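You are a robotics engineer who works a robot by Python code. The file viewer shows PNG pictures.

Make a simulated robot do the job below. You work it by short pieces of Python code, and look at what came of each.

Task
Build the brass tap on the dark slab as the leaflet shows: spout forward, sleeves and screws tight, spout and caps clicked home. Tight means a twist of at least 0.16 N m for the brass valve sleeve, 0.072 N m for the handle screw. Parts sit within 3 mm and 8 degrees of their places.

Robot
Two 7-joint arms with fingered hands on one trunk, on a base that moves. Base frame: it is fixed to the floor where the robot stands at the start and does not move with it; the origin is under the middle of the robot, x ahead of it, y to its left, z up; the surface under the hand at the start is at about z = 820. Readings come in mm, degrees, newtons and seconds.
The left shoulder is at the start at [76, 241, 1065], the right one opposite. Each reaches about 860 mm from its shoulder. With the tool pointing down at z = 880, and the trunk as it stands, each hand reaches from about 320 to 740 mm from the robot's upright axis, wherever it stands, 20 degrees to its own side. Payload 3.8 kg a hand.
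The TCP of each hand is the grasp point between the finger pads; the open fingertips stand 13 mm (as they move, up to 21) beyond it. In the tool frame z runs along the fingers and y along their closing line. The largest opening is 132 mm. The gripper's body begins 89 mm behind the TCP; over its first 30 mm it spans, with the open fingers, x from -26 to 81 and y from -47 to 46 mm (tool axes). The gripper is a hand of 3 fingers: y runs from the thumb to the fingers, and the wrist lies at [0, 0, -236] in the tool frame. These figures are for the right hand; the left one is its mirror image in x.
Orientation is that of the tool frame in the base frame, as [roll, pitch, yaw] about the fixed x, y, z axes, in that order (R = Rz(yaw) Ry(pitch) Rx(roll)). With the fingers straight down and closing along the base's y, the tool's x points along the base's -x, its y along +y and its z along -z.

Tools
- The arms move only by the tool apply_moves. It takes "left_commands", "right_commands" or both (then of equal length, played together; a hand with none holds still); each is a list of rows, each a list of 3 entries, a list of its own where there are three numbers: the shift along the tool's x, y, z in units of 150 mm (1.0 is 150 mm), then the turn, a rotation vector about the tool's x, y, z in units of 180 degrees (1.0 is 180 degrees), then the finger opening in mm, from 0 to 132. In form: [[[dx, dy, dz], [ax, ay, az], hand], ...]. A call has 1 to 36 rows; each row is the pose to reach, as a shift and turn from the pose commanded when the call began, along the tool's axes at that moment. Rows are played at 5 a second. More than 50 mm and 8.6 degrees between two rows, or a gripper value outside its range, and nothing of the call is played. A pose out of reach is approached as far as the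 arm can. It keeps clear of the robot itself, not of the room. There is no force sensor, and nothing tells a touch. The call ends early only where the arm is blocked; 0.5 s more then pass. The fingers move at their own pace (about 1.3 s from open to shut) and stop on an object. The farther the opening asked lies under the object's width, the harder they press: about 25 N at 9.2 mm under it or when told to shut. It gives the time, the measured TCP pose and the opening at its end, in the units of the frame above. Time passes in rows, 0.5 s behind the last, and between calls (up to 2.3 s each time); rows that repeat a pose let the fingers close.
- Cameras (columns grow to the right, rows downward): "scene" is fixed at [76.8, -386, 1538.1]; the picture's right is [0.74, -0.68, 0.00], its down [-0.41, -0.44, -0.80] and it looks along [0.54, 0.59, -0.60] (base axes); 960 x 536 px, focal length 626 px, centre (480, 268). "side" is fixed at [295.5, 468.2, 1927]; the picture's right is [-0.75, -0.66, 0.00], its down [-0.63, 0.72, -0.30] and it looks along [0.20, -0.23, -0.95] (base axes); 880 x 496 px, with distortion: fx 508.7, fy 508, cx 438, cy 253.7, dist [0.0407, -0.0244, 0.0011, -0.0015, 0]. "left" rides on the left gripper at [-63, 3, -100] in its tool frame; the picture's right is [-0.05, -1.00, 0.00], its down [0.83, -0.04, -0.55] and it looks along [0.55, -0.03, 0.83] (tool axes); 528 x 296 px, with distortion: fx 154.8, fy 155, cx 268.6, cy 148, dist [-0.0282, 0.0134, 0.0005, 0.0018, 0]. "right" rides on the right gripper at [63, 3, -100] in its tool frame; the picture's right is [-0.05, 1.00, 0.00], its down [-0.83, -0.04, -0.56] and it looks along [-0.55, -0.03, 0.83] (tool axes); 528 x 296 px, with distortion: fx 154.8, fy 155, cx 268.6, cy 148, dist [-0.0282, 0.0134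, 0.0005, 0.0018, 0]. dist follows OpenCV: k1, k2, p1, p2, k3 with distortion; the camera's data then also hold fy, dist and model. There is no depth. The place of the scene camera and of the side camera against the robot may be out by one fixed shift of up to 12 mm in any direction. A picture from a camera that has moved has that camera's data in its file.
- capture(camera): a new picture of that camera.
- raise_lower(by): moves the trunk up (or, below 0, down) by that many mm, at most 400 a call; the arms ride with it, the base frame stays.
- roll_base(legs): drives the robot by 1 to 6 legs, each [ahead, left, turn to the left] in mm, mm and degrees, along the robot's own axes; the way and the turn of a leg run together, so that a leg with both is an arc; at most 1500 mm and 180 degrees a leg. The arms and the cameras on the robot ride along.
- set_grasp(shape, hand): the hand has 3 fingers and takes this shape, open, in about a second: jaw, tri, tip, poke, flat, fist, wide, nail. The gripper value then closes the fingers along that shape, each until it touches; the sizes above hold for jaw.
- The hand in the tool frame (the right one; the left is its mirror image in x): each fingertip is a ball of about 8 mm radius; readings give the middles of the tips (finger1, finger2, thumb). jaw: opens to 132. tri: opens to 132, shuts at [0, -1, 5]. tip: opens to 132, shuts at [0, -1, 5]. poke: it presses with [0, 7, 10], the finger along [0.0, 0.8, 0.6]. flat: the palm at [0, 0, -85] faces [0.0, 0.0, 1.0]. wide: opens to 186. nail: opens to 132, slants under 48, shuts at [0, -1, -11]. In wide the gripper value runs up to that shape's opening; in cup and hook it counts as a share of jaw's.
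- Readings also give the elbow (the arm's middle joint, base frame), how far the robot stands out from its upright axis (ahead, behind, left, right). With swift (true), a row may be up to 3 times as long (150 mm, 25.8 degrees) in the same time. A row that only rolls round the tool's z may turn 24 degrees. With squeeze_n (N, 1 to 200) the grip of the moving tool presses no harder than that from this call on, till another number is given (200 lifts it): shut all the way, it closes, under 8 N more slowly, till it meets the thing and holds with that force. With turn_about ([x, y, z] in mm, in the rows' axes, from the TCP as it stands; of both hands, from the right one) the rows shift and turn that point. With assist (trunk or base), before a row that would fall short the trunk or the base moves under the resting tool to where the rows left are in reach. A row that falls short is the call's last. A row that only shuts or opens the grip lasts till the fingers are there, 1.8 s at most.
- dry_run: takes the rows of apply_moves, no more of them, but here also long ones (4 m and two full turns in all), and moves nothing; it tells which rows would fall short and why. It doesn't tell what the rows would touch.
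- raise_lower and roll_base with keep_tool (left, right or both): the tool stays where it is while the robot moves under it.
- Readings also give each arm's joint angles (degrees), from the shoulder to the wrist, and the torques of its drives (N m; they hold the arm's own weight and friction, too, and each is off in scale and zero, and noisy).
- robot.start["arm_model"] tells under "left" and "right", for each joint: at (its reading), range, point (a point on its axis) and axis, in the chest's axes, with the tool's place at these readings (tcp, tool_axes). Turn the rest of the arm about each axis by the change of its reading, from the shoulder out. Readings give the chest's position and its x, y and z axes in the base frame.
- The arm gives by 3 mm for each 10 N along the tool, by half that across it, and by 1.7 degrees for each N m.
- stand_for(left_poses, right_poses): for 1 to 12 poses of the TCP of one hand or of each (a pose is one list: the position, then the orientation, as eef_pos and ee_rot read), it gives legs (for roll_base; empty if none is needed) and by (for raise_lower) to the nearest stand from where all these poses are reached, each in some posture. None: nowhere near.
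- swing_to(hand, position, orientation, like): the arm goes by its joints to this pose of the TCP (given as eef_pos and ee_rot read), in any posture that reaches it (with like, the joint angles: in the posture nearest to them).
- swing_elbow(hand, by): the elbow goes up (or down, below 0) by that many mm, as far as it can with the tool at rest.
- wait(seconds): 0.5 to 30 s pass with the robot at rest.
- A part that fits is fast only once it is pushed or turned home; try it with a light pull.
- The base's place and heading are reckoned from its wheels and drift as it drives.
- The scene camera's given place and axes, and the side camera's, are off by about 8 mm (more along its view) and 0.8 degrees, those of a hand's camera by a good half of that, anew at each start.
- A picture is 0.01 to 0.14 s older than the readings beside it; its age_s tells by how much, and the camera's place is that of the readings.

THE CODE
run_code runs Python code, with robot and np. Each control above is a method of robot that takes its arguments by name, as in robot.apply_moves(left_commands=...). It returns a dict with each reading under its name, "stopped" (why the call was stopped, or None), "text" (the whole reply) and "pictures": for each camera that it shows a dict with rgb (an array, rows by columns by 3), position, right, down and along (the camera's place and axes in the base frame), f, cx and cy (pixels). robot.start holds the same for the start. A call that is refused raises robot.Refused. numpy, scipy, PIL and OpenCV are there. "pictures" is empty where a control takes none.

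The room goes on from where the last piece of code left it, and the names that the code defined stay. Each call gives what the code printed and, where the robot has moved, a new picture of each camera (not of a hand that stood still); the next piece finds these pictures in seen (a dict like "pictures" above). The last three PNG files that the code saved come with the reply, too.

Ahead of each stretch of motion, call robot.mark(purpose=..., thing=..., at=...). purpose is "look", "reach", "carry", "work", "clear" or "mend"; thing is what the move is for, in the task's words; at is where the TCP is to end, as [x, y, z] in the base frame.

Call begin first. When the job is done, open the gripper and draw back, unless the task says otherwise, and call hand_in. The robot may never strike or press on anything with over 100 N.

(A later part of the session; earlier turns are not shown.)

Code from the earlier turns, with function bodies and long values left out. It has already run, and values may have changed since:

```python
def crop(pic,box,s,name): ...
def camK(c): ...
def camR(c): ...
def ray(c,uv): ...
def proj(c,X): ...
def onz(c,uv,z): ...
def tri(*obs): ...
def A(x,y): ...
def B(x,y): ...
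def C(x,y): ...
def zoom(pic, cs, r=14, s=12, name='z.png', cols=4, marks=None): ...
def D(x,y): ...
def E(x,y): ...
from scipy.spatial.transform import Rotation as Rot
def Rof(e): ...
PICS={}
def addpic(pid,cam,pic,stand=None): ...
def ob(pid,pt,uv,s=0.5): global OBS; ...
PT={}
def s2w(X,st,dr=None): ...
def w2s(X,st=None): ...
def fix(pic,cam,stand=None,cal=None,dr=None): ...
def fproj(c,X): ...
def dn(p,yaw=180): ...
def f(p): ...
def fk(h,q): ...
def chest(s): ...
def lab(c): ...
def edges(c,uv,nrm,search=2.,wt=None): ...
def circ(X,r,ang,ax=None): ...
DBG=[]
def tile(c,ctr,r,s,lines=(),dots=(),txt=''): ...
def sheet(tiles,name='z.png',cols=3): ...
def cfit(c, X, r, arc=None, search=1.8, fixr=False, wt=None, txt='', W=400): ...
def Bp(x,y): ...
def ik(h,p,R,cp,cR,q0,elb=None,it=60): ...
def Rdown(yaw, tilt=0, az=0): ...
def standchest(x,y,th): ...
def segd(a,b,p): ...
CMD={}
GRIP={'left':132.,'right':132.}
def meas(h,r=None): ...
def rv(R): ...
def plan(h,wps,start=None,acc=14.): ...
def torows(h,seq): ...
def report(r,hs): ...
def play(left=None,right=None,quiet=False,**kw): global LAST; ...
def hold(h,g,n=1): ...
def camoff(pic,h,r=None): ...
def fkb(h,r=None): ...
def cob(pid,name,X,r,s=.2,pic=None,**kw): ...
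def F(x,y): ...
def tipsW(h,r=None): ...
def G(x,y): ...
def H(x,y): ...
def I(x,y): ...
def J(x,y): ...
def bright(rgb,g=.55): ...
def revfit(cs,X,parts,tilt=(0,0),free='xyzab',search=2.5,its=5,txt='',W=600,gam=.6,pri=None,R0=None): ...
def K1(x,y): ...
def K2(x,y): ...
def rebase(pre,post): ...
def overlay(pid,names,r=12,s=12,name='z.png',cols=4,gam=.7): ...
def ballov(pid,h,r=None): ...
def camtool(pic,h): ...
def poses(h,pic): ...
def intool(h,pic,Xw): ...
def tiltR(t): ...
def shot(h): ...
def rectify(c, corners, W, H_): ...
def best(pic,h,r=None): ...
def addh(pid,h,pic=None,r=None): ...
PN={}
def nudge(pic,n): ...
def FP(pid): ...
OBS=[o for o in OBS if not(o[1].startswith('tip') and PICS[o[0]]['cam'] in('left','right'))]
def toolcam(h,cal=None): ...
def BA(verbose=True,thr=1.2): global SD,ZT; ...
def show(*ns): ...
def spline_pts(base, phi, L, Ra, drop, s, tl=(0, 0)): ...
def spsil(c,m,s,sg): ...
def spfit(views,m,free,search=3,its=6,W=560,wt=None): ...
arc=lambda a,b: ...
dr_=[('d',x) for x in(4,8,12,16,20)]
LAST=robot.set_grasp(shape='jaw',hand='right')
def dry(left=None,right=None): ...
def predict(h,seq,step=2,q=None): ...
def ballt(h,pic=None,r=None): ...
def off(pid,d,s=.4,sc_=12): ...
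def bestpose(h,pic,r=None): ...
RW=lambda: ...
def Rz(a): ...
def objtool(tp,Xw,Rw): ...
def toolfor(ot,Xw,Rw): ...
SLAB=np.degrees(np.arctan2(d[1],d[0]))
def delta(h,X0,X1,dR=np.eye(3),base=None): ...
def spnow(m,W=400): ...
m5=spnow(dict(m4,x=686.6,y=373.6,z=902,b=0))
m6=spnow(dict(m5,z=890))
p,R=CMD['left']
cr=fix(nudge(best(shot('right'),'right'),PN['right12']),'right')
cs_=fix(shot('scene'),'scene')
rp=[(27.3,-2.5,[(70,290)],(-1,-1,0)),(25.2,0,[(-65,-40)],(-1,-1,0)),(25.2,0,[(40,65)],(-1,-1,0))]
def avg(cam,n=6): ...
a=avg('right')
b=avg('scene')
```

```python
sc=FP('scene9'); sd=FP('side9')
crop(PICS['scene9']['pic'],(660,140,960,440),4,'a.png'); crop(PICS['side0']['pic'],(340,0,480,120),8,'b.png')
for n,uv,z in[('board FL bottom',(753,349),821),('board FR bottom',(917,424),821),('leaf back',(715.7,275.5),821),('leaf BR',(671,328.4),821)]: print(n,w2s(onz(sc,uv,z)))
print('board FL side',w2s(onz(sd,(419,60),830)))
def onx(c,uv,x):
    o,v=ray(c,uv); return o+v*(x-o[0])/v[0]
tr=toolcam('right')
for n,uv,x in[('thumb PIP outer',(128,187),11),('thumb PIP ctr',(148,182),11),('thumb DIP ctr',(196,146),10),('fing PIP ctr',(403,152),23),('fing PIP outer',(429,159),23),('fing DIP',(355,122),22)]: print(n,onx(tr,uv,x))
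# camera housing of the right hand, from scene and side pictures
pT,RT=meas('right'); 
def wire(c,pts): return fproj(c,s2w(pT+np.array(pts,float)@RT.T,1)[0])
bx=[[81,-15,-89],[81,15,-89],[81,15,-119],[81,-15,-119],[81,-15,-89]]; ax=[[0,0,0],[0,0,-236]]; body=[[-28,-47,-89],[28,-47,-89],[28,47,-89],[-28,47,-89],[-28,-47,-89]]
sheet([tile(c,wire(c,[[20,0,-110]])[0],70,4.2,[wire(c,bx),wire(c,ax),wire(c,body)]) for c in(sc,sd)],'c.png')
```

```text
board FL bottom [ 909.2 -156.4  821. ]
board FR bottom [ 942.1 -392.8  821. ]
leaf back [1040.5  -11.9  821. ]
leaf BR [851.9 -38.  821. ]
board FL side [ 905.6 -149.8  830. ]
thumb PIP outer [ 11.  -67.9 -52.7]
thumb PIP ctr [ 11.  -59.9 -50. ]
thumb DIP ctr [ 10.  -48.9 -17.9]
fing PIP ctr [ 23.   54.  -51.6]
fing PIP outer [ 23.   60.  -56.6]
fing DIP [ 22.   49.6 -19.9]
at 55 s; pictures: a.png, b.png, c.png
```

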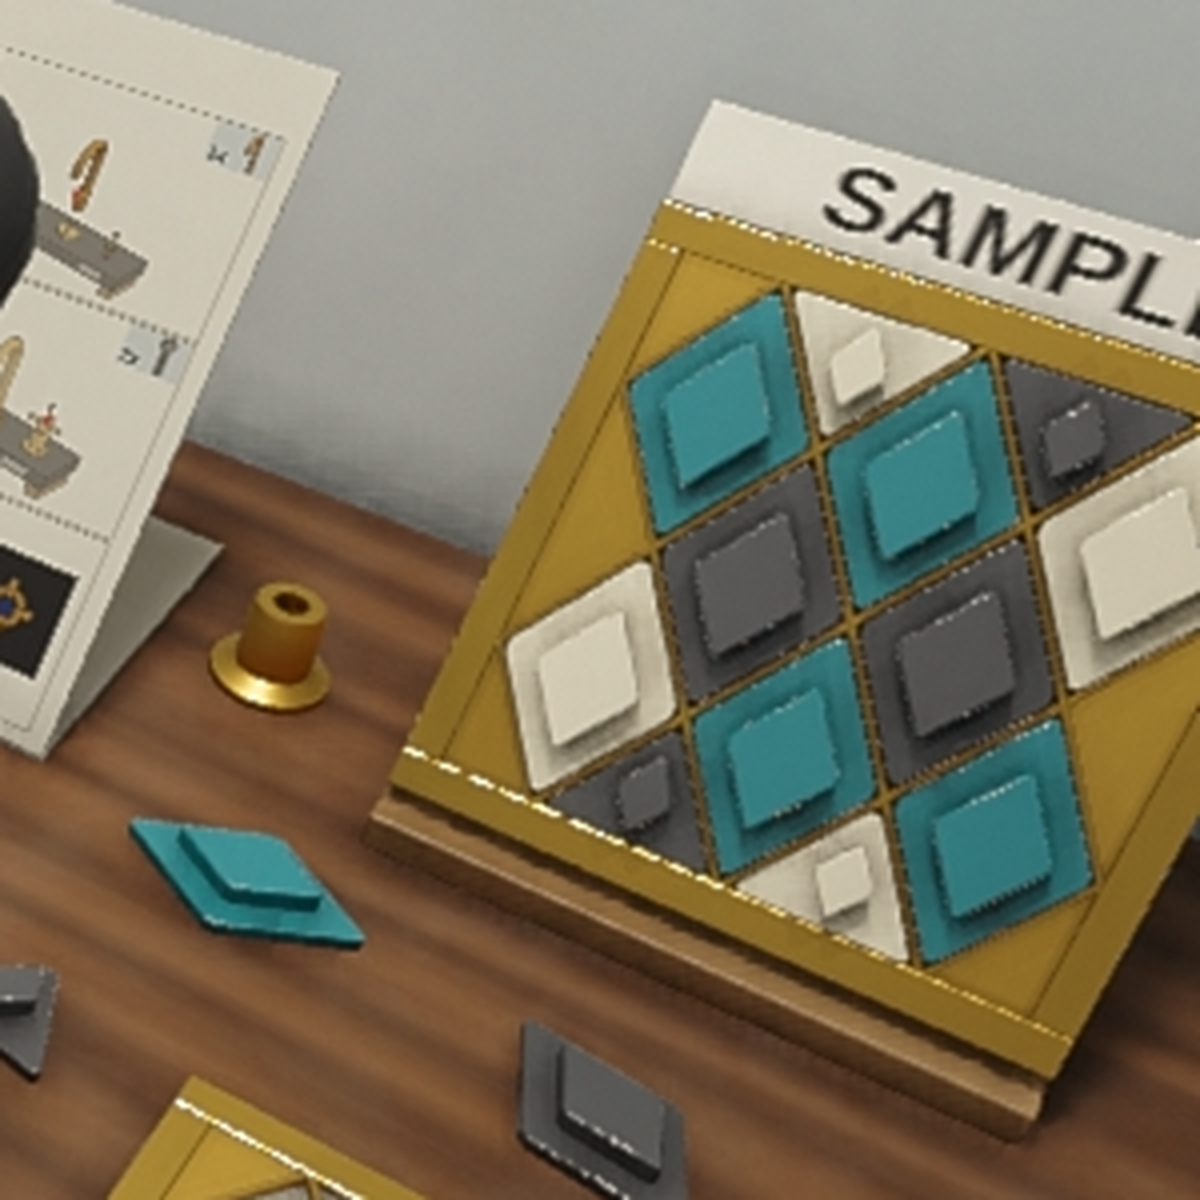

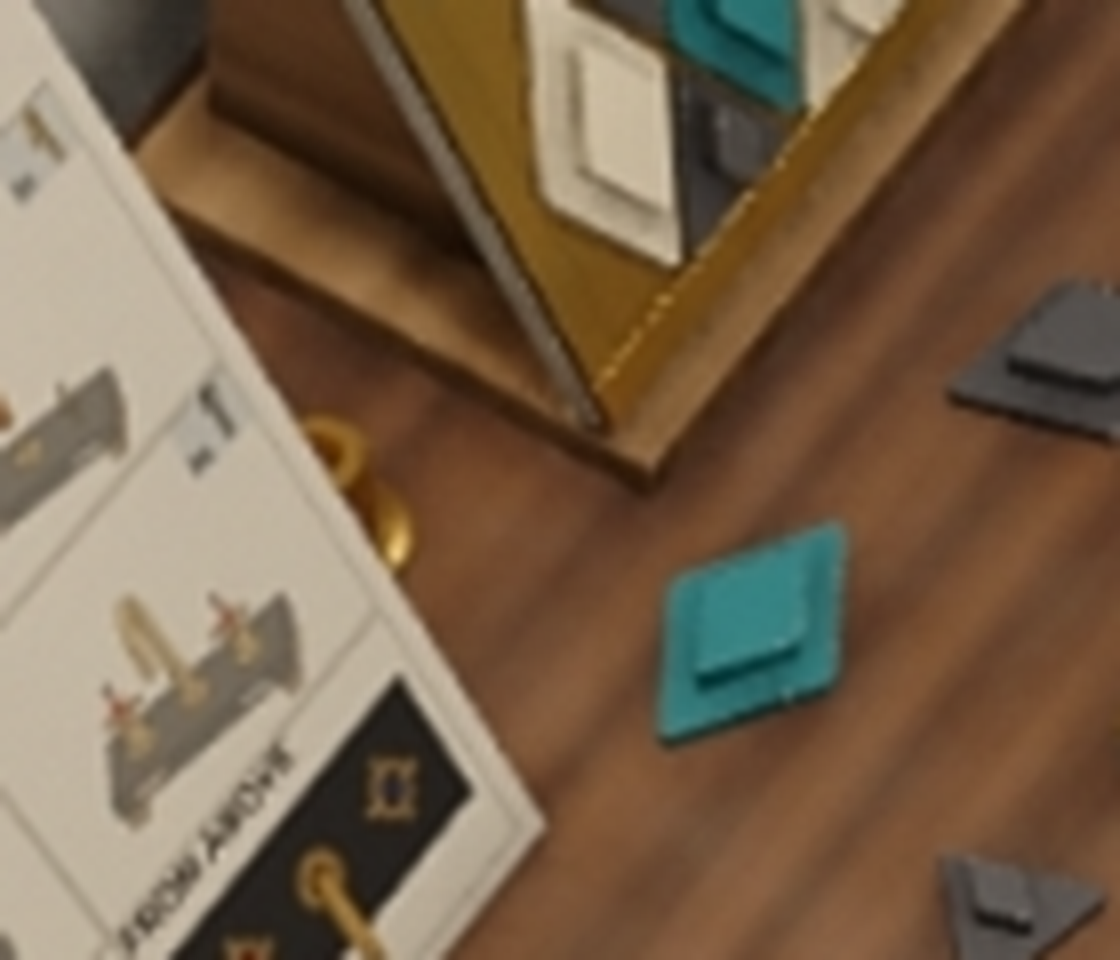

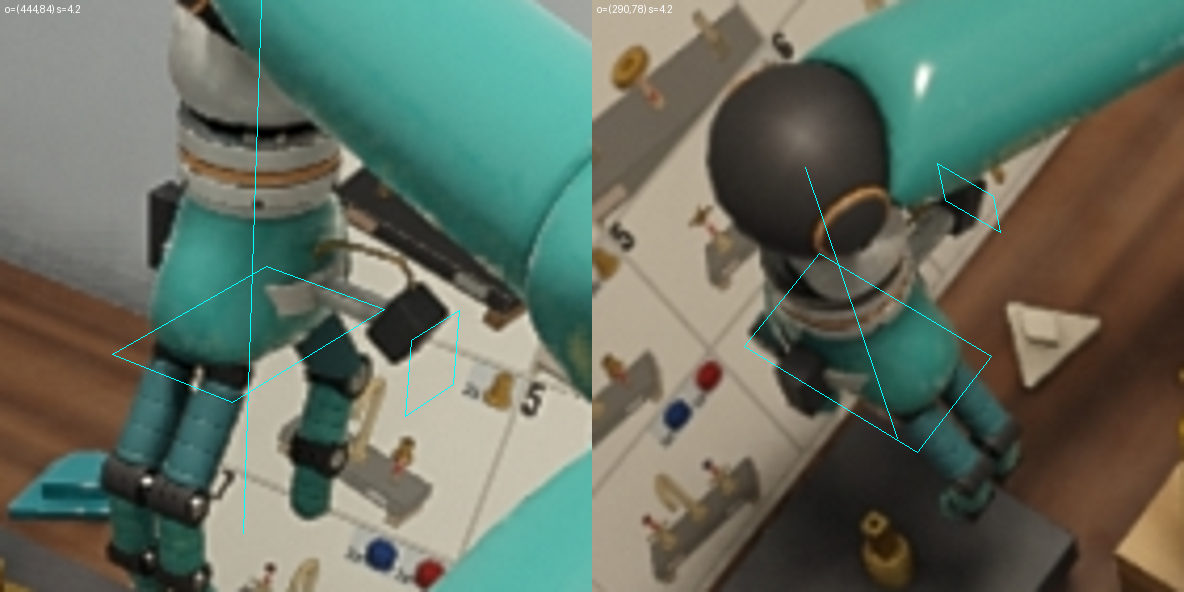

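```python
Xb=tri((sc,(660+390/4-.5,140+783/4-.5)),(sd,(340+607/8-.5,425/8-.5))); print('frame BL',Xb)
o1,v1=ray(sc,(757,335.3));_,v2=ray(sc,(838,164.5)); o2,w1=ray(sd,(415.4,52.6));_,w2=ray(sd,(386.5,0))
dirn=np.cross(np.cross(v1,v2),np.cross(w1,w2)); dirn/=np.linalg.norm(dirn)*np.sign(dirn[2]); print(np.round(dirn,3))
A_=np.c_[dirn,-v2]; tt=np.linalg.lstsq(A_,o1-Xb[0],rcond=None)[0]; print('top',Xb[0]+dirn*tt[0])
TH=np.radians(SLAB-90); U=np.array([np.cos(TH),np.sin(TH),0]); V=np.array([-np.sin(TH),np.cos(TH),0]); Z=np.array([0,0,1.])
uvz=lambda X:np.array([w2s(X)@U,w2s(X)@V,X[2]])
print('board',uvz(Xb[0]),uvz(Xb[0]+dirn*tt[0]),'leaf',uvz(PT['leafBR']),uvz(PT['leafTL']),uvz(onz(sc,(744.6,157.7),PT['leafTL'][2])),uvz(onz(sc,(715.7,275.5),821)))
DBG.clear()
slp=[(7.2,0,(0,354),(1,1,0)),(14,0,(-70,70),None),('side',14.3,-3,15.3,-28,1,None),('side',14.3,-3,15.3,-28,-1,None),(25,-38,(100,260),(-1,-1,0))]
print(revfit(sc,PT['sleeveR'],slp,free='xy',search=1.2), 'sleeve',uvz(PT['sleeveR']))
c=FP('left12'); DBG.append(tile(dict(c,rgb=bright(c['rgb'],.7)),proj(c,PT['sleeveL_top']-[0,0,20]),24,12))
DBG.append(tile(dict(sc,rgb=bright(avg('scene')['rgb'],.7)),proj(sc,PT['sleeveR']-[0,0,20]),24,12))
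sheet(DBG,'a.png',2)
```

```text
frame BL (array([ 915.5, -152.1,  843. ]), [0.8, 0.8])
[0.5 0.1 0.9]
top [1058.3 -133.5 1094.5]
board [ 891.  -272.9  843. ] [1035.  -273.5 1094.5] leaf [ 834.4 -151.6  824.9] [ 983.8  268.9 1085.5] [ 982.2 -150.9 1085.5] [1029.7 -149.8  821. ]
(array([964.7, -74.7, 862.6,   0. ,   0. ]), 0.1) sleeve [ 950.9 -202.3  862.6]
at 55 s; pictures: a.png
```

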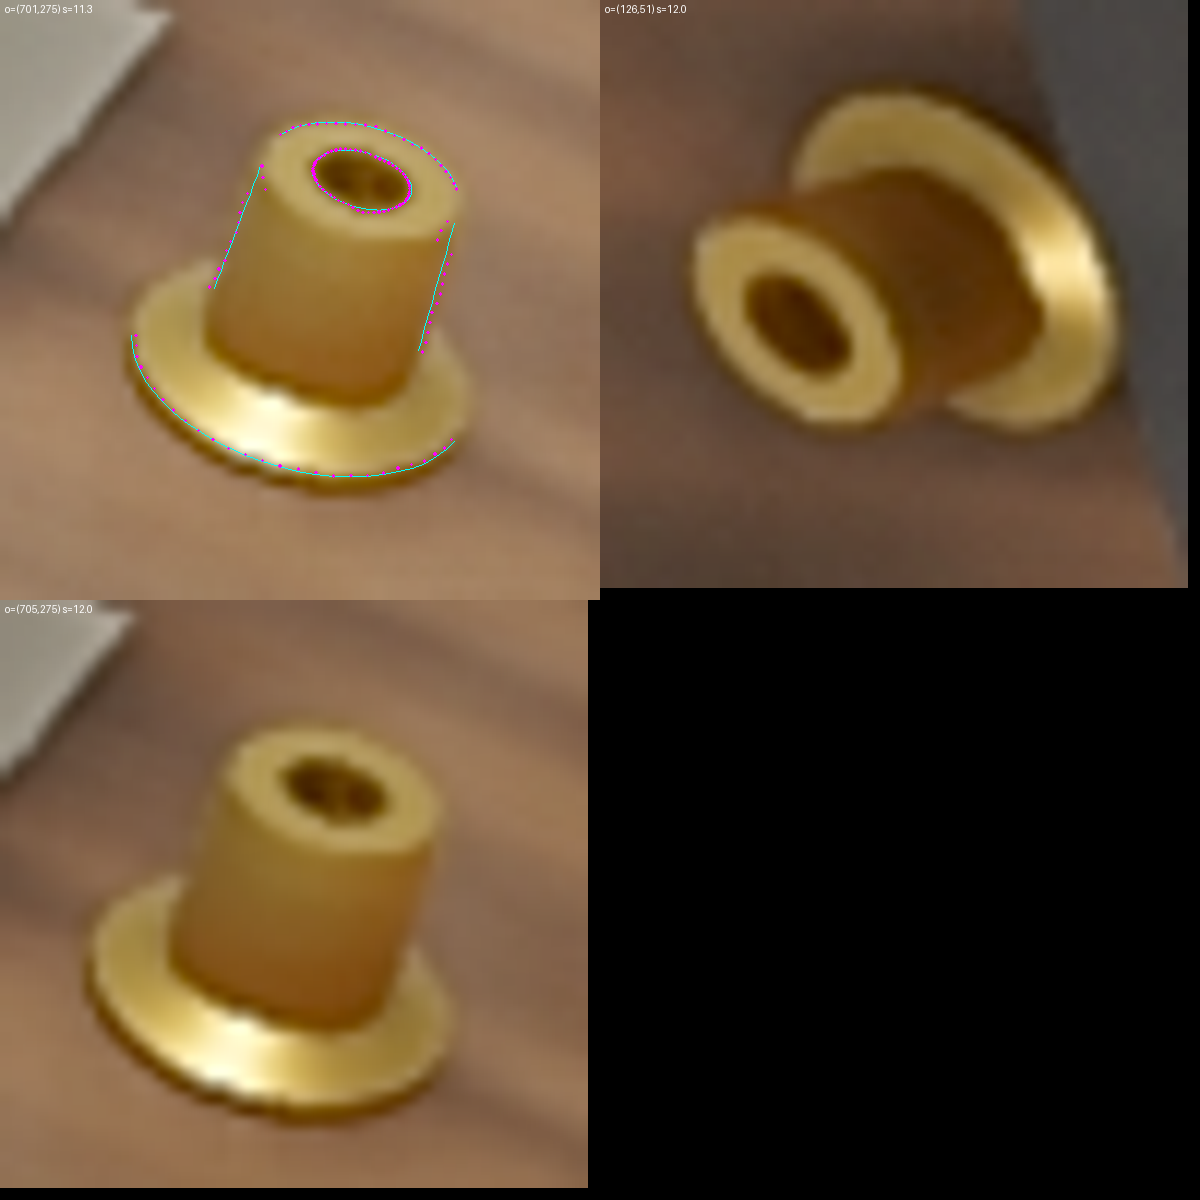

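```python
crop(PICS['left10']['pic'],(110,90,430,240),4,'a.png')
def handpts(h,g):
    a=g/2+8; Pn=[]
    def seg(p,q,r,n=4):
        for t in np.linspace(0,1,n): Pn.append(np.r_[np.array(p,float)*(1-t)+np.array(q,float)*t,r])
    dip=16+.8*a; pip=36+.45*a
    for x in(-12,12):
        seg((x,a,5),(x,dip,-19),8); seg((x,dip,-19),(x,pip,-51),11); seg((x,pip,-51),(x,33,-90),12)
        Pn.append([x*1.35,pip,-51,10]); Pn.append([x*1.35,dip,-19,9])
    seg((0,-a-1,4),(0,-dip-1,-18),9); seg((0,-dip-1,-18),(0,-pip-4,-50),12); seg((0,-pip-4,-50),(0,-33,-90),13)
    seg((0,-20,-108),(0,20,-108),28); seg((0,-12,-125),(0,12,-125),29); seg((0,0,-140),(0,0,-236),36,6)
    s=1 if h=='right' else -1
    seg((30*s,0,-112),(68*s,3,-107),10); Pn.append([68*s,3,-106,19]); seg((-33*s,0,-104),(-33*s,0,-126),16,3)
    return np.array(Pn,float)
def plate(Q,p0,p1,vedge,sgn,th):
    # leaning sheet from p0 to p1 in (u,z); fills v beyond vedge on side sgn
    d=np.array(p1)-p0; L=np.linalg.norm(d); d=d/L; q=Q[...,[0,2]]-p0; s=q@d; n=q@np.array([d[1],-d[0]])
    ds=np.maximum(np.maximum(-s,s-L),0); dn=np.maximum(np.maximum(-n,n-th),0); dv=np.maximum(sgn*(vedge-Q[...,1]),0)
    return np.sqrt(ds**2+dn**2+dv**2)
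def boxd(Q,lo,hi): return np.linalg.norm(np.maximum(np.maximum(np.array(lo)-Q,Q-np.array(hi)),0),axis=-1)
UV=np.array([U,V,Z])
def gapclear(Ps,R,HP):
    Q=(Ps[:,None,:]+HP[None,:,:3]@R.T)@UV.T; r=HP[:,3]
    dl=np.minimum(plate(Q,(834,821),(983,1086),-151.5,1,3),boxd(Q,(834,-151,810),(1030,270,824)))-r
    db=np.minimum.reduce([plate(Q,(889,841),(1035,1095),-272.5,-1,14),boxd(Q,(877,-520,810),(1030,-272,837)),boxd(Q,(930,-520,810),(1030,-295,950))])-r
    dt=Q[...,2]-826-r
    rad=np.hypot(Q[...,0]-950.9,Q[...,1]+202.6); dsl=np.hypot(np.maximum(rad-15.3,0),np.maximum(Q[...,2]-863,0))-r
    return dl.min(),db.min(),dt.min(),dsl.min()
HPr=handpts('right',47); slR=w2s([964.7,-74.7,862.6]); shR=chest(LAST)[0]+chest(LAST)[1]@np.array([45,-238,14]); print(slR,shR)
def ori(yaw,al,be): return Rdown(yaw)@Rot.from_euler('y',al,degrees=True).as_matrix()@Rot.from_euler('x',be,degrees=True).as_matrix()
def evalp(x):
    R=ori(*x[:3]); p0=np.r_[slR[:2],850]-R@[0,1.3,4.5]; p1=p0+x[3:6]; p2=p1+x[6:9]/np.linalg.norm(x[6:9])*170
    Ps=np.vstack([np.linspace(p0,p1,8),np.linspace(p1,p2,30)]); a=gapclear(Ps,R,HPr); reach=np.linalg.norm(p0-236*R[:,2]-shR)
    return min(a[0],a[1],a[2]+14,(a[3]-4)*5+20,(612-reach)+15)-.12*abs(x[2]),a,reach
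from scipy.optimize import differential_evolution as de
for yl,yh in[(100,215),(280,395),(215,280),(35,100)]:
  for bmax in(4,14):
    rs=de(lambda x:-evalp(x)[0],[(yl,yh),(-48,48),(-bmax,bmax),(-40,20),(-30,30),(0,45),(-1,.2),(-.6,.6),(0,1)],maxiter=45,popsize=12,seed=1,polish=False)
    print(rs.x[:6],np.round(rs.x[6:]/np.linalg.norm(rs.x[6:]),2).tolist(),np.round(evalp(rs.x)[1],1),round(evalp(rs.x)[2]))
```

```text
[968.6 -75.  862.6] [ 312.7  -79.8 1064.2]
[152.2 -14.9   4.   -3.2  -4.2  17.3] [-0.84, -0.07, 0.53] [11.9 11.8 10.4  8.4] 615
[168.3 -14.7  13.3  -2.4  -6.6  25.1] [-0.48, -0.03, 0.87] [19.8 19.7  5.8  7.8] 592
[324.5  17.3  -0.7 -13.9   3.3  26. ] [-0.83, -0.29, 0.48] [ 6.7  6.4 12.3  1.7] 613
[343.5  21.9  -8.6  -3.9  -2.   42.4] [-0.22, 0.14, 0.97] [ 6.9  7.1 10.7  6.8] 599
[245.5   8.8   3.6   5.9  -4.4  34.3] [-0.83, -0.35, 0.44] [ 8.4  8.4 11.8  8.4] 617
[245.2   8.    5.  -30.  -12.2  35.4] [-0.6, -0.67, 0.44] [ 8.8  8.7 11.2  2.4] 618
[ 67.2  -8.7  -4.   -9.2 -12.2  32. ] [-0.57, -0.56, 0.61] [10.7 11.  13.2  2.6] 616
[ 57.7 -12.5 -13.8  -8.  -12.6  40.5] [-0.51, -0.48, 0.71] [14.6 14.6  7.6  5.1] 582
at 55 s; pictures: a.png
```

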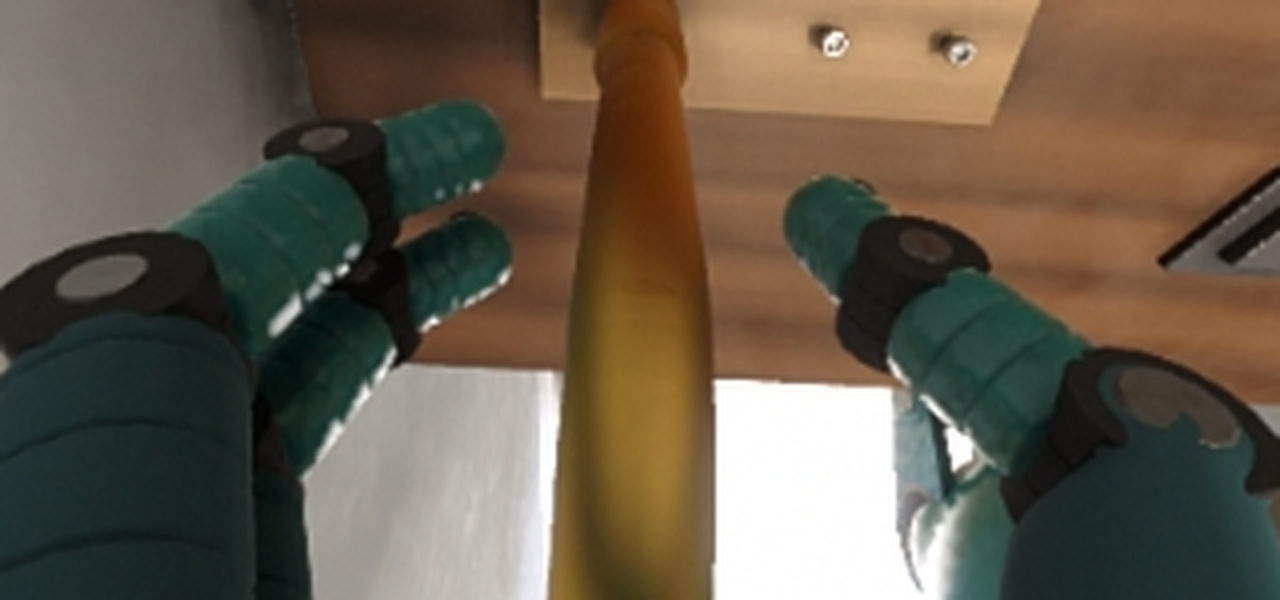

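```python
tl=toolcam('left')
for n,uv,x in[('fing PIP',(135.5,159),-23),('fing DIP',(190.7,124.5),-22),('th PIP',(405,191),-12),('th DIP',(341,151),-10)]: print(n,onx(tl,uv,x))
rs=de(lambda x:-evalp(x)[0],[(155,172),(-18,-10),(9,9.01),(-12,5),(-12,5),(15,35),(-1,-.2),(-.3,.3),(.5,1)],maxiter=40,popsize=12,seed=2,polish=False); XF=rs.x; print(XF,np.round(evalp(XF)[1],1),evalp(XF)[2])
RF=ori(*XF[:3]); F0=np.r_[slR[:2],850]-RF@[0,1.3,4.5]; F1=F0+XF[3:6]; dF=XF[6:9]/np.linalg.norm(XF[6:9]); F2=F1+dF*170; print(F0,F1,F2)
sr=plan('right',[dict(p=[760,60,1015],R=ori(175,-7,4),g=47,b=80),dict(p=F1+dF*165+[-15,0,0],R=RF,b=40),dict(p=F1+dF*95,v=28)],acc=9)
print('clear',np.min([gapclear(p[None],R,handpts('right',60 if i<4 else 47))[:2] for i,(p,R,g) in enumerate(sr)],0))
slL=w2s(PT['sleeveL_top']); p,R=CMD['left']
sl=[(p+[0,0,-3],R,50)]*2; GRIP['left']=50
sl+=plan('left',[dict(p=p+[50,8,-3],b=20,v=25),dict(p=[730,480,1012],R=Rdown(110),b=50),dict(p=[slL[0]+6,slL[1]-8,945],R=Rdown(185),g=54,b=30),dict(p=[slL[0],slL[1],900],R=Rdown(200))],start=sl[-1][:2],acc=10)
def spoutd(Q):
    Pn=spline_pts(w2s(np.r_[PT['mid_top'][:2],891]),SLAB+90,138.8,50.4,0,[('v',z) for z in np.arange(0,139,5)]+arc(0,180)+dr_)[0]
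    return np.linalg.norm(Q[:,None,:]-Pn[None],axis=-1).min(1)-10.2
def spclear(h,seq): 
    out=[]
    for p,R,g in seq:
        HP=handpts(h,max(g,30)); out.append((spoutd(p+HP[:,:3]@R.T)-HP[:,3]).min())
    return np.round(out)
print(len(sl),len(sr),spclear('left',sl))
robot.mark(purpose='reach',thing='brass valve sleeves',at=[slL[0],slL[1],855])
if dry(sl,sr): r=play(sl,sr)
```

```text
fing PIP [-23.   50.6 -49.6]
fing DIP [-22.   44.3 -17.8]
th PIP [-12.  -55.6 -48.7]
th DIP [-10.  -40.8 -17.7]
[164.2 -12.6   9.   -3.9  -9.1  23.9  -0.6   0.    0.6] [18.3 18.3  8.3  8.3] 608.0941416917393
[968.9 -76.1 854.5] [965.  -85.2 878.5] [843.3 -84.8 997.3]
clear [39. 54.]
22 16 [ 13.  13.  13.  12.  24.  34.  37.  53.  66.  80.  94. 109. 118. 128. 139. 151. 162. 172. 178. 181. 183. 183.]
every row is in reach
left t=59.8 p=[638.1 610.5 899.5] err=[-0.3  0.4 -0.5] rerr=[0.03, -0.09, 0.3] w=53.5 elb=[351.7, 691.9, 1160.9]
   q=[118.7, 99.4, -92.1, 102.0, -75.8, 83.3, 41.5] tips=[[-11.8, 34.4, 5.6], [12.2, 35.1, 5.3], [0.2, -35.4, 3.5]]
   tq=[8.31, 2.42, 6.27, -0.92, -0.1, 0.01, -0.04]
right t=59.8 p=[896.6 -84.  945.4] err=[-0.4  1.   0.5] rerr=[-0.06, -0.38, -0.09] w=46.9 elb=[578.4, -253.0, 1135.9]
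   q=[114.1, 70.2, -74.3, 69.5, 99.6, -80.8, -131.8] tips=[[12.2, 30.9, 4.9], [-12.7, 30.3, 5.0], [0.0, -32.4, 3.6]]
   tq=[14.68, 5.91, 6.01, -1.25, -0.03, 0.37, -0.03]
at 60 s; pictures: scene, right, left, side
```

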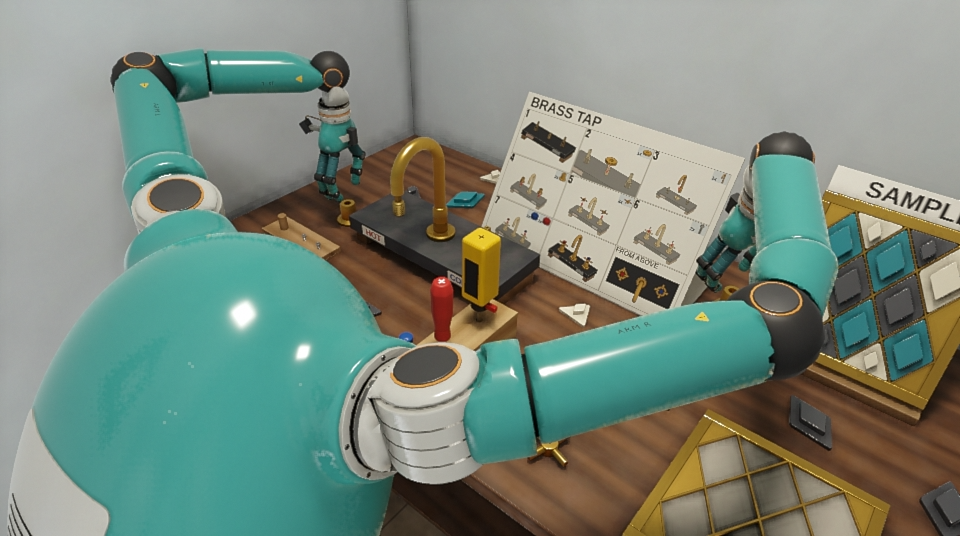

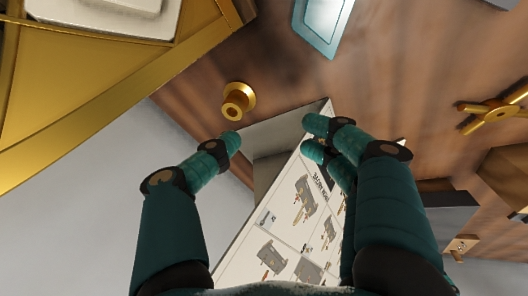

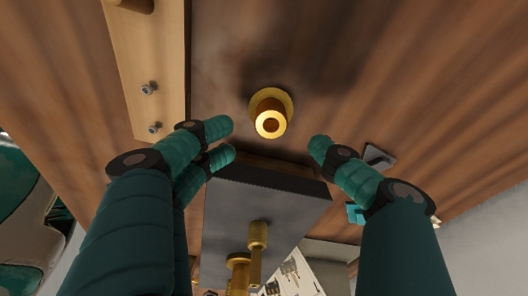

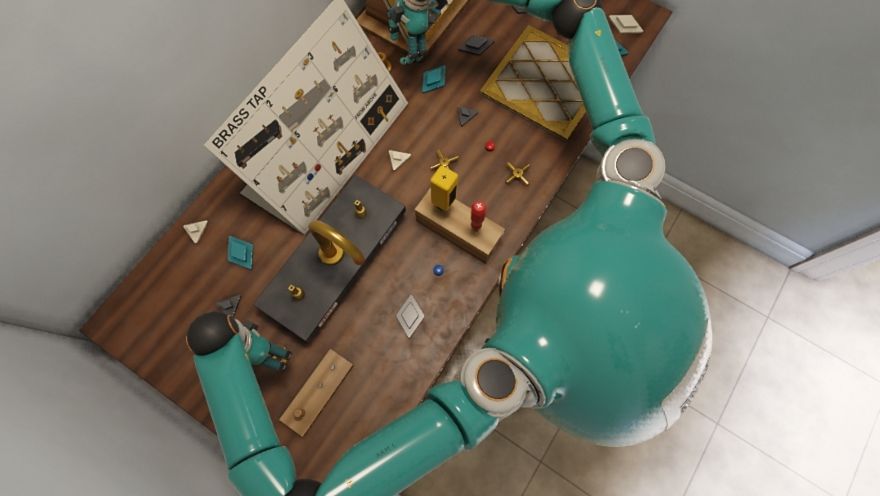

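```python
cl=addh('left13','left',seen['left']); cr=addh('right13','right',seen['right']); addpic('scene13','scene',seen['scene']); addpic('side13','side',seen['side'])
poses('left',seen['left']); poses('right',seen['right']); DBG.clear()
cob('left13','sleeveL_top',PT['sleeveL_top'],7.2,wt=(1,1,0),search=3); cob('right13','sleeveR',PT['sleeveR'],7.2,wt=(1,1,0),search=3)
cob('scene9','sleeveR',PT['sleeveR'],7.2,wt=(1,1,0),search=1.5); OBS=[o for o in OBS if not(o[0]=='scene0' and o[1]=='sleeveR')]
sheet(DBG,'a.png')
overlay('left13',['hot_top','screw1','screw2','boardc','slabFL'],name='b.png',r=14,s=10)
overlay('right13',['leafBR','h2','triA','blk3','slabBR'],name='c.png',r=14,s=10)
print('wall',[w2s(onz(FP('left9'),uv,0)) for uv in[(251,160),(250,240)]],[w2s(onz(FP('left9'),uv,821)) for uv in[(196,5),(209,110)]])
```

```text
left cam [637.4 611.5 898.6] read [638.1 610.5 899.5] fk [637.4 613.  899.3] cmd [638.4 610.1 900. ] | rot vs cmd [[-0.08, -0.05, 0.23], [0.03, -0.09, 0.3], [-0.04, -0.16, 0.43]]
right cam [896.1 -84.5 944.9] read [896.6 -84.  945.4] fk [895.2 -82.5 944.3] cmd [897.  -85.  944.9] | rot vs cmd [[0.03, -0.49, -0.03], [-0.06, -0.38, -0.09], [-0.04, -0.42, -0.05]]
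left13 sleeveL_top [270.6 124.8] [633.3 609.6 862.6] 7.53 0.06
right13 sleeveR [231.5 111.8] [965.  -74.2 862.6] 7.59 0.06
scene9 sleeveR [732.4 290.4] [964.6 -74.7 862.6] 7.1 0.05
wall [array([-358.4,  668.9,    0. ]), array([-1893.2,   495.9,     0. ])] [array([602.2, 793.9, 821. ]), array([425.8, 776.4, 821. ])]
at 60 s; pictures: a.png, b.png, c.png
```

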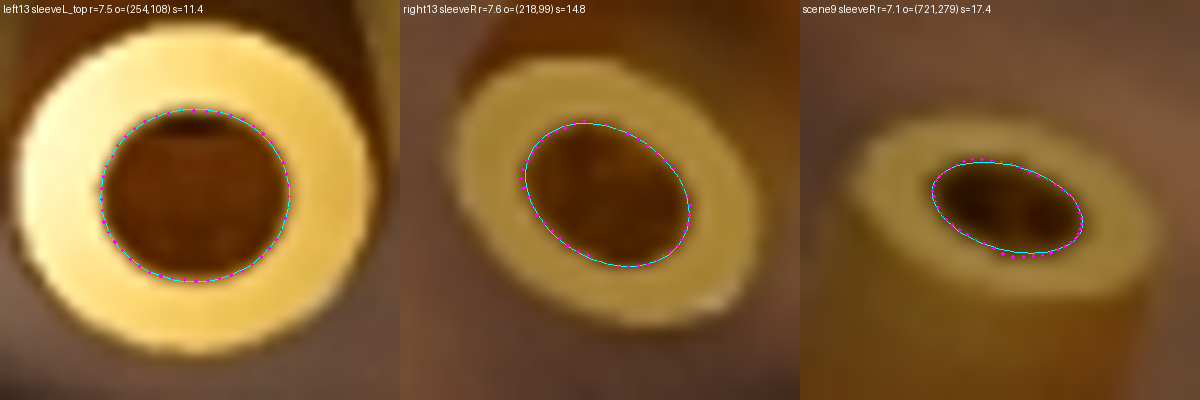

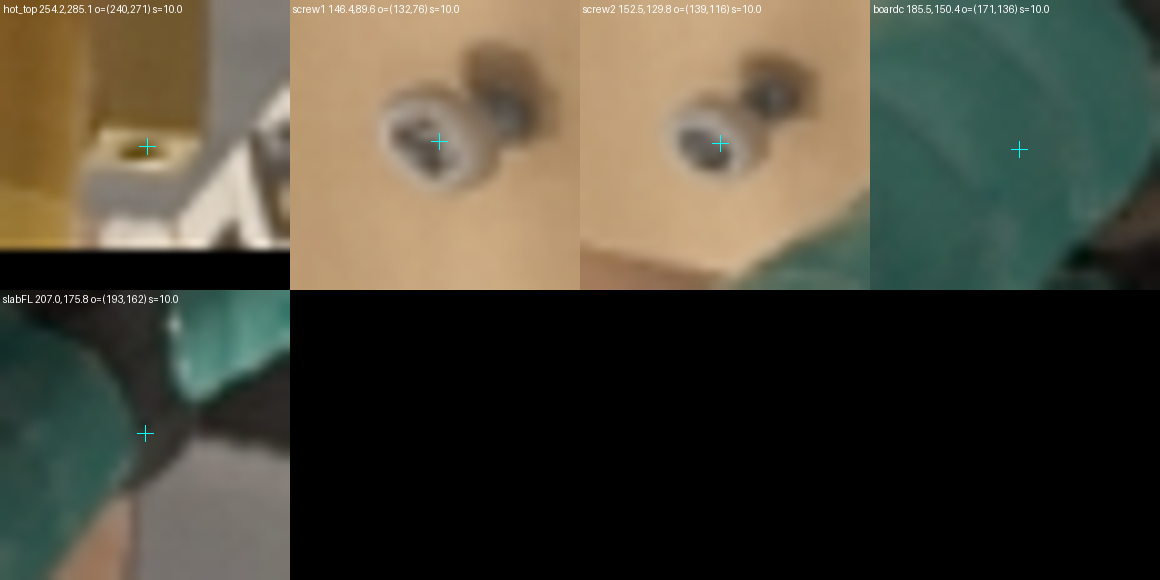

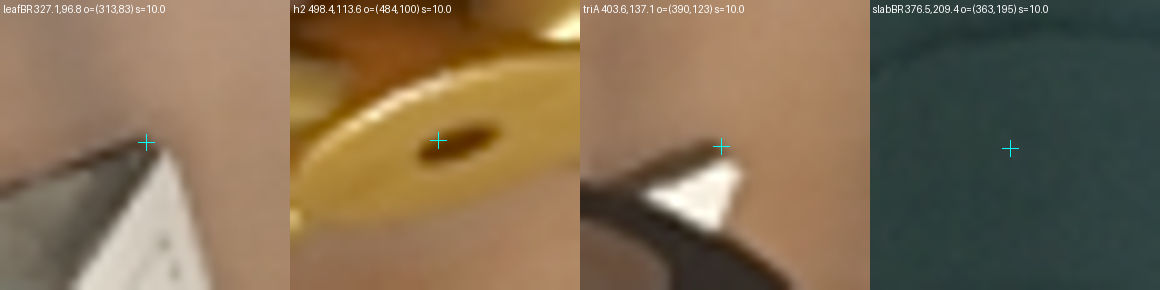

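```python
off('left13',{'hot_top':(-3,6,.4)},sc_=10); off('right13',{'h2':(20,3,.6),'leafBR':(19,2,1.)},sc_=10)
BA(); show('sleeveL_top','sleeveR','hot_top','cold_top')
slL=w2s(PT['sleeveL_top']); slR=w2s(PT['sleeveR'])
def sync(h,pic,k=1.):
    # take the commanded pose to be what was measured, in free air
    p,R=bestpose(h,pic); p0,R0=CMD[h]; CMD[h]=(p0+k*(p-p0),Rot.from_rotvec(np.radians(rv(R@R0.T))*k).as_matrix()@R0)
sync('left',seen['left'],.8); sync('right',seen['right'],.8)
RL=Rdown(200); L0=np.r_[slL[:2],855]-RL@[0,1.6,0]
F0=np.r_[slR[:2],850]-RF@[0,1.5,4.5]; F1=F0+XF[3:6]
sl=plan('left',[dict(p=L0+[0,0,20],R=RL,v=16),dict(p=L0,v=10)],acc=6); sr=plan('right',[dict(p=F1,R=RF,v=20,b=10),dict(p=F0,v=9)],acc=6)
print('clear',np.min([gapclear(p[None],R,HPr) for p,R,g in sr],0)); predict('left',sl)
if dry(sl,sr): r=play(sl,sr)
```

```text
scene [-4.41, 0.22, -1.43, -0.35, 0.76, -0.37] sd [1.56, 1.57, 0.96, 0.09, 0.1, 0.06]
side [3.33, 5.43, -3.48, -0.1, -0.2, 0.29] sd [2.51, 2.37, 1.5, 0.12, 0.13, 0.1]
left [-1.08, -1.77, 8.26, 0.02, -0.2, -0.44] sd [0.41, 0.45, 0.51, 0.12, 0.09, 0.08]
right [-1.69, 1.09, -1.23, -0.35, -0.12, 0.37] sd [0.31, 0.29, 0.43, 0.06, 0.07, 0.07]
ZT 821.5 0.7 {1: [-4.08, -1.27, 0.11]} chi2 193 n 344
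  res scene0 slabFL [-0.4  1.2]
  res side0 slabFL [-1.7 -0.4]
  res right0 blkb [-1.5 -0.2]
  res right0 triC [-1.4 -1.4]
sleeveL_top w [633.6 609.5 862.6] sd [0.9 0.8 0.6] stand [638.5 610.  862.6]
sleeveR w [965.2 -74.5 862.5] sd [1.  1.  0.7] stand [968.9 -74.7 862.5]
hot_top w [672.1 482.6 942.6] sd [0.8 0.7 0.5] stand [676.8 482.9 942.6]
cold_top w [701.2 264.1 942.6] sd [0.6 0.7 0.5] stand [705.5 264.4 942.6]
clear [18.4 17.9  8.3  8.5]
  pred left elb [ 353.  693. 1160.] q [118.  99. -93. 102. -76.  82.  42.] err 0.0
  pred left elb [ 357.  693. 1156.] q [116.  98. -94. 102. -77.  78.  42.] err 0.0
  pred left elb [ 359.  693. 1153.] q [115.  98. -95. 103. -78.  77.  42.] err 0.0
  pred left elb [ 359.  693. 1153.] q [115.  98. -95. 103. -78.  77.  42.] err 0.0
every row is in reach
left t=62.4 p=[638.7 611.1 856.3] err=[-1.3  0.6  1.3] rerr=[-0.06, -0.13, 0.2] w=53.5 elb=[360.2, 689.3, 1158.8]
   q=[119.1, 98.1, -99.4, 102.6, -77.2, 76.1, 41.6] tips=[[-11.8, 34.4, 5.6], [12.2, 35.1, 5.3], [0.2, -35.4, 3.5]]
   tq=[8.43, 2.67, 6.13, -1.1, -0.06, 0.05, -0.01]
right t=62.4 p=[967.3 -76.8 856.4] err=[-2.1 -1.   1.8] rerr=[-0.1, 0.24, 0.04] w=46.9 elb=[624.3, -167.0, 1084.4]
   q=[110.2, 51.2, -76.0, 36.1, 99.7, -75.7, -149.0] tips=[[12.2, 30.9, 4.9], [-12.7, 30.3, 5.0], [0.0, -32.4, 3.6]]
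   tq=[17.49, 7.4, 3.57, -0.34, 0.09, 0.37, 0.09]
at 62 s; pictures: scene, right, left, side
```

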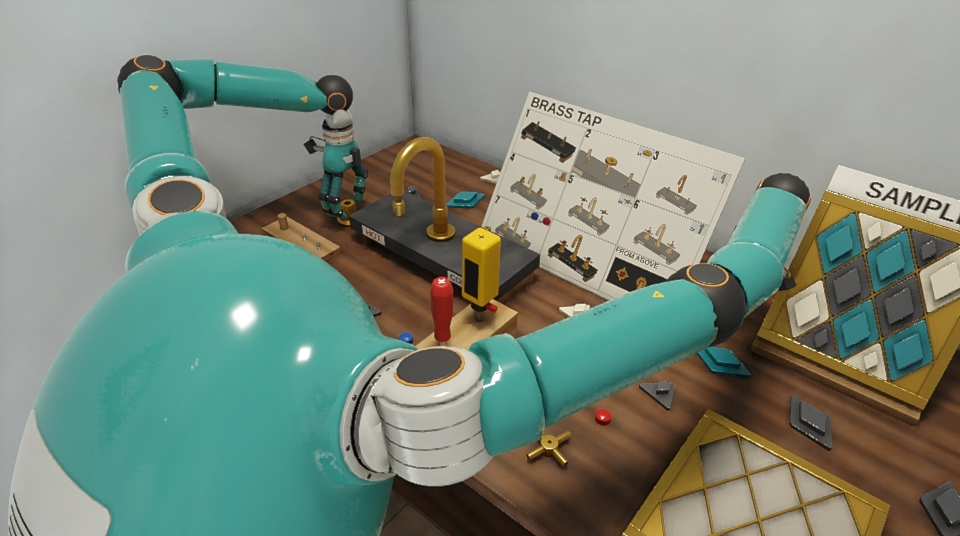

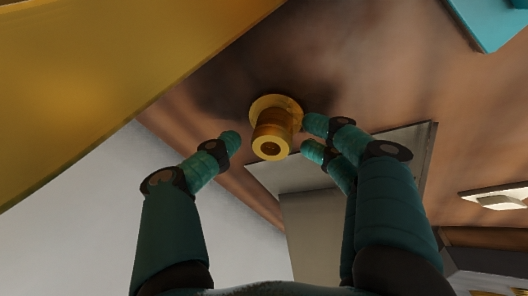

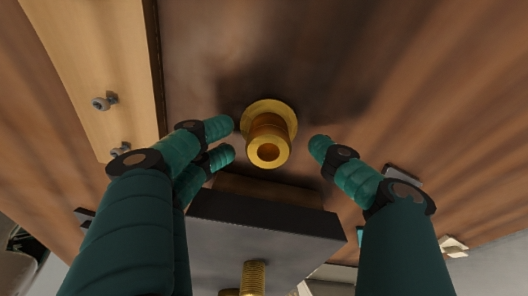

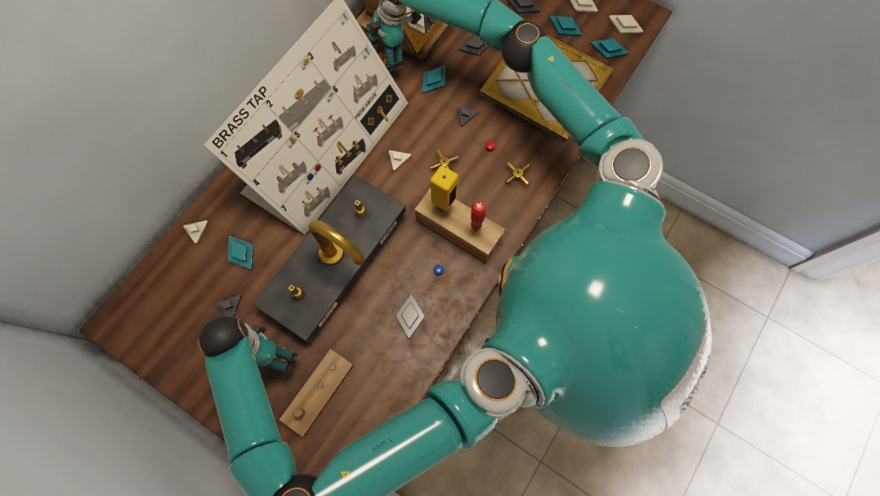

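```python
cl=addh('left14','left',seen['left']); cr=addh('right14','right',seen['right']); DBG.clear()
cob('left14','sleeveL_top',PT['sleeveL_top'],7.5,wt=(1,1,0),search=3); cob('right14','sleeveR',PT['sleeveR'],7.5,wt=(1,1,0),search=3)
BA(verbose=False); DBG.clear()
cl=FP('left14'); X=PT['sleeveL_top']
print(cfit(cl,X,14,search=1.5)); print(cfit(cl,X-[0,0,38.5],25,arc=(70,290),search=2,wt=(-1,-1,0))); print(cfit(cl,X-[0,0,31],15.6,arc=(115,245),search=2,wt=(1,1,0)))
for h,n in(('left','sleeveL_top'),('right','sleeveR')):
    pic=PICS[h+'14']['pic']; tp=bestpose(h,seen[h]); tp=(tp[0]+PN[h+'14'][:3],tp[1]); Xs=w2s(PT[n]); zt=(tp[0]+tp[1]@[0,0,4.5])[2]; print(h,'axis at tip level in tool',tp[1].T@(np.r_[Xs[:2],zt]-tp[0]),'z',zt)
sheet(DBG,'a.png'); crop(bright(seen['left']['rgb'],.7),(70,70,150,170),10,'b.png'); crop(bright(seen['left']['rgb'],.7),(215,240,295,296),12,'c.png')
```

```text
left14 sleeveL_top [267.8 152.2] [633.2 608.8 862.6] 7.78 0.04
right14 sleeveR [270.  148.6] [964.4 -74.8 862.5] 7.69 0.04
(array([267.8, 152.4]), array([633.4, 609.2, 862.7]), np.float64(14.21753861245866), 0.07196703523005067)
(array([268.3, 127.6]), array([633.6, 608.9, 824.2]), np.float64(25.556814352392415), 0.043461761128560365)
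(array([268. , 129.6]), array([632.8, 610.5, 831.7]), np.float64(15.823003764092862), 0.02299781938172458)
left axis at tip level in tool [1.2 1.7 4.5] z 851.4032155173122
right axis at tip level in tool [-1.2  0.7  4.7] z 852.1528738018377
at 62 s; pictures: a.png, b.png, c.png
```

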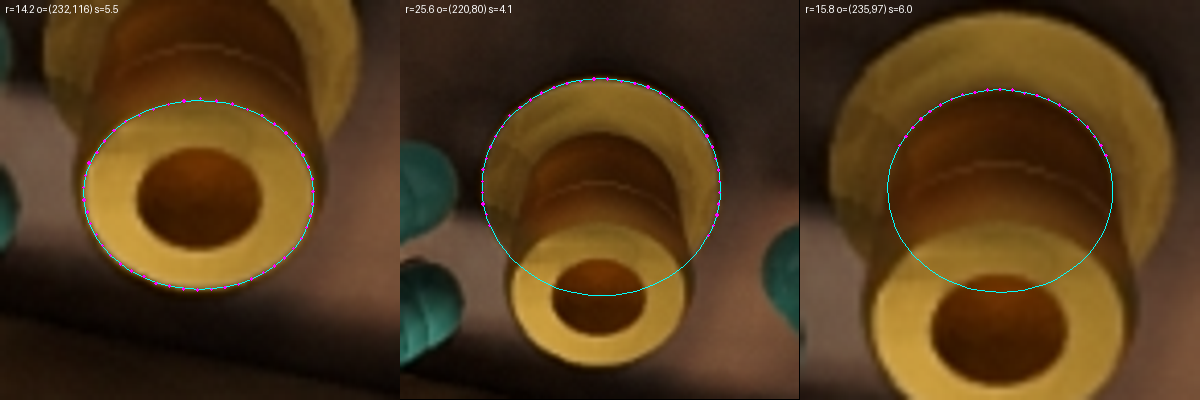

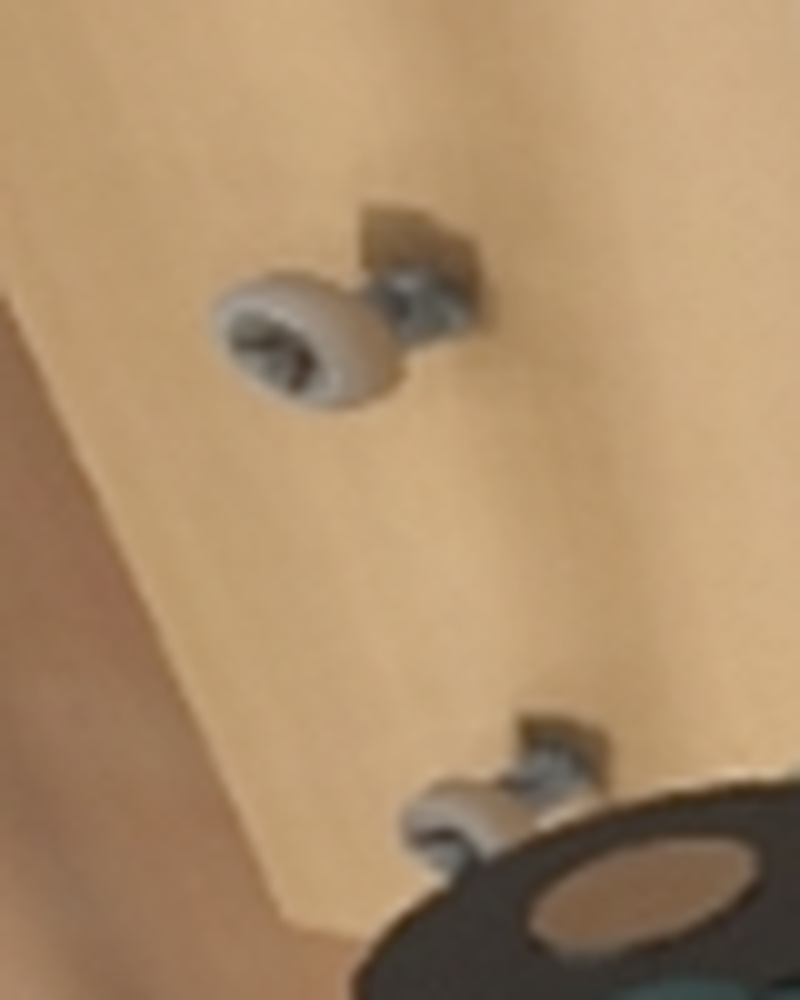

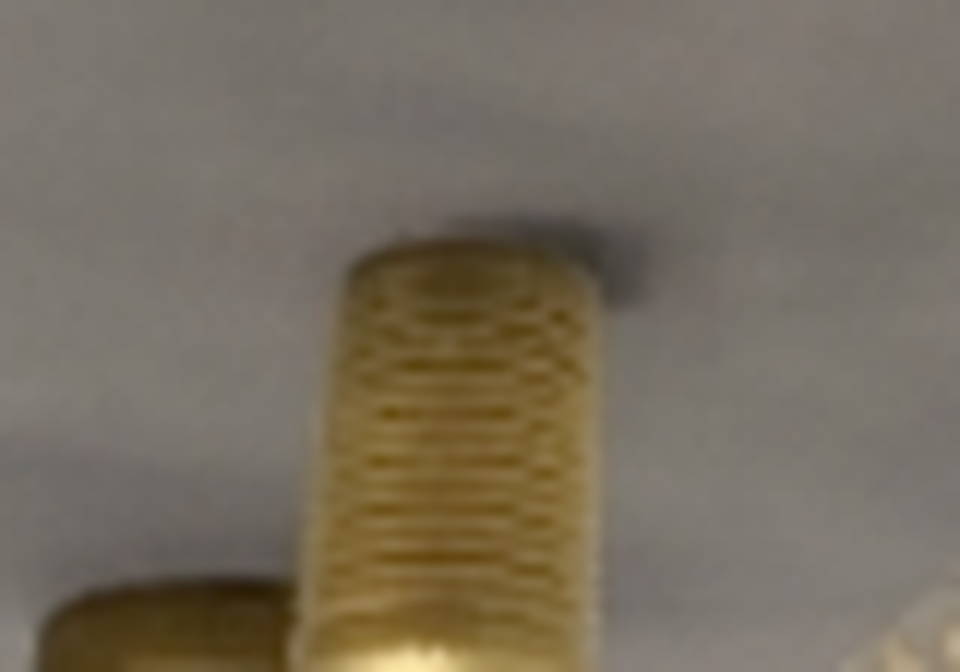

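```python
for h,dx in(('left',.8),('right',-.8)): pass
pl,Rl=CMD['left']; pr,Rr=CMD['right']; pl=pl+Rl@[.8,0,0]; pr=pr+Rr@[-.8,-.4,0]
r=play([(pl,Rl,0)]*5,[(pr,Rr,0)]*5,squeeze_n=15)
robot.mark(purpose='carry',thing='brass valve sleeves',at=[677,483,925])
r=play(plan('left',[dict(p=pl+[0,0,30],v=12)],acc=6),plan('right',[dict(p=pr+XF[3:6],v=10)],acc=6))
```

```text
left t=64.9 p=[639.1 609.9 854.5] err=[-1.2  0.1 -0.5] rerr=[-0.06, -0.13, 0.2] w=24.2 elb=[358.8, 691.0, 1154.2]
   q=[119.0, 98.0, -99.4, 102.7, -77.3, 76.0, 41.9] tips=[[-12.7, 20.3, 5.0], [11.5, 18.2, 6.0], [0.3, -20.4, 4.3]]
   tq=[8.7, 2.09, 6.24, -1.16, -0.1, 0.05, -0.01]
right t=64.9 p=[968.5 -77.6 856.2] err=[-1.5 -2.4  1.4] rerr=[-0.1, 0.24, 0.04] w=24.6 elb=[625.4, -164.2, 1085.9]
   q=[110.3, 50.8, -76.0, 35.6, 99.8, -75.8, -149.2] tips=[[12.6, 19.8, 4.4], [-11.7, 18.9, 4.7], [-0.2, -19.9, 3.8]]
   tq=[17.18, 6.93, 4.01, -0.69, -0.03, 0.51, 0.1]
left t=66.3 p=[639.1 609.4 884.1] err=[-1.2 -0.4 -0.9] rerr=[-0.06, -0.13, 0.2] w=24.4 elb=[355.0, 689.9, 1158.2]
   q=[121.3, 98.9, -97.0, 102.3, -76.0, 80.6, 41.6] tips=[[-11.4, 18.9, 4.9], [11.5, 18.2, 6.0], [0.4, -20.1, 4.3]]
   tq=[8.69, 1.84, 6.43, -1.43, -0.07, 0.07, -0.02]
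right t=66.3 p=[964.6 -85.7 879.2] err=[-1.5 -1.4  0.4] rerr=[-0.1, 0.24, 0.04] w=24.6 elb=[619.4, -171.2, 1097.6]
   q=[111.8, 52.8, -75.2, 36.6, 99.4, -78.1, -149.3] tips=[[12.6, 19.8, 4.4], [-11.7, 18.9, 4.7], [-0.2, -19.9, 3.8]]
   tq=[17.61, 6.72, 3.47, -0.52, 0.05, 0.32, 0.09]
at 66 s; pictures: scene, right, left, side
```

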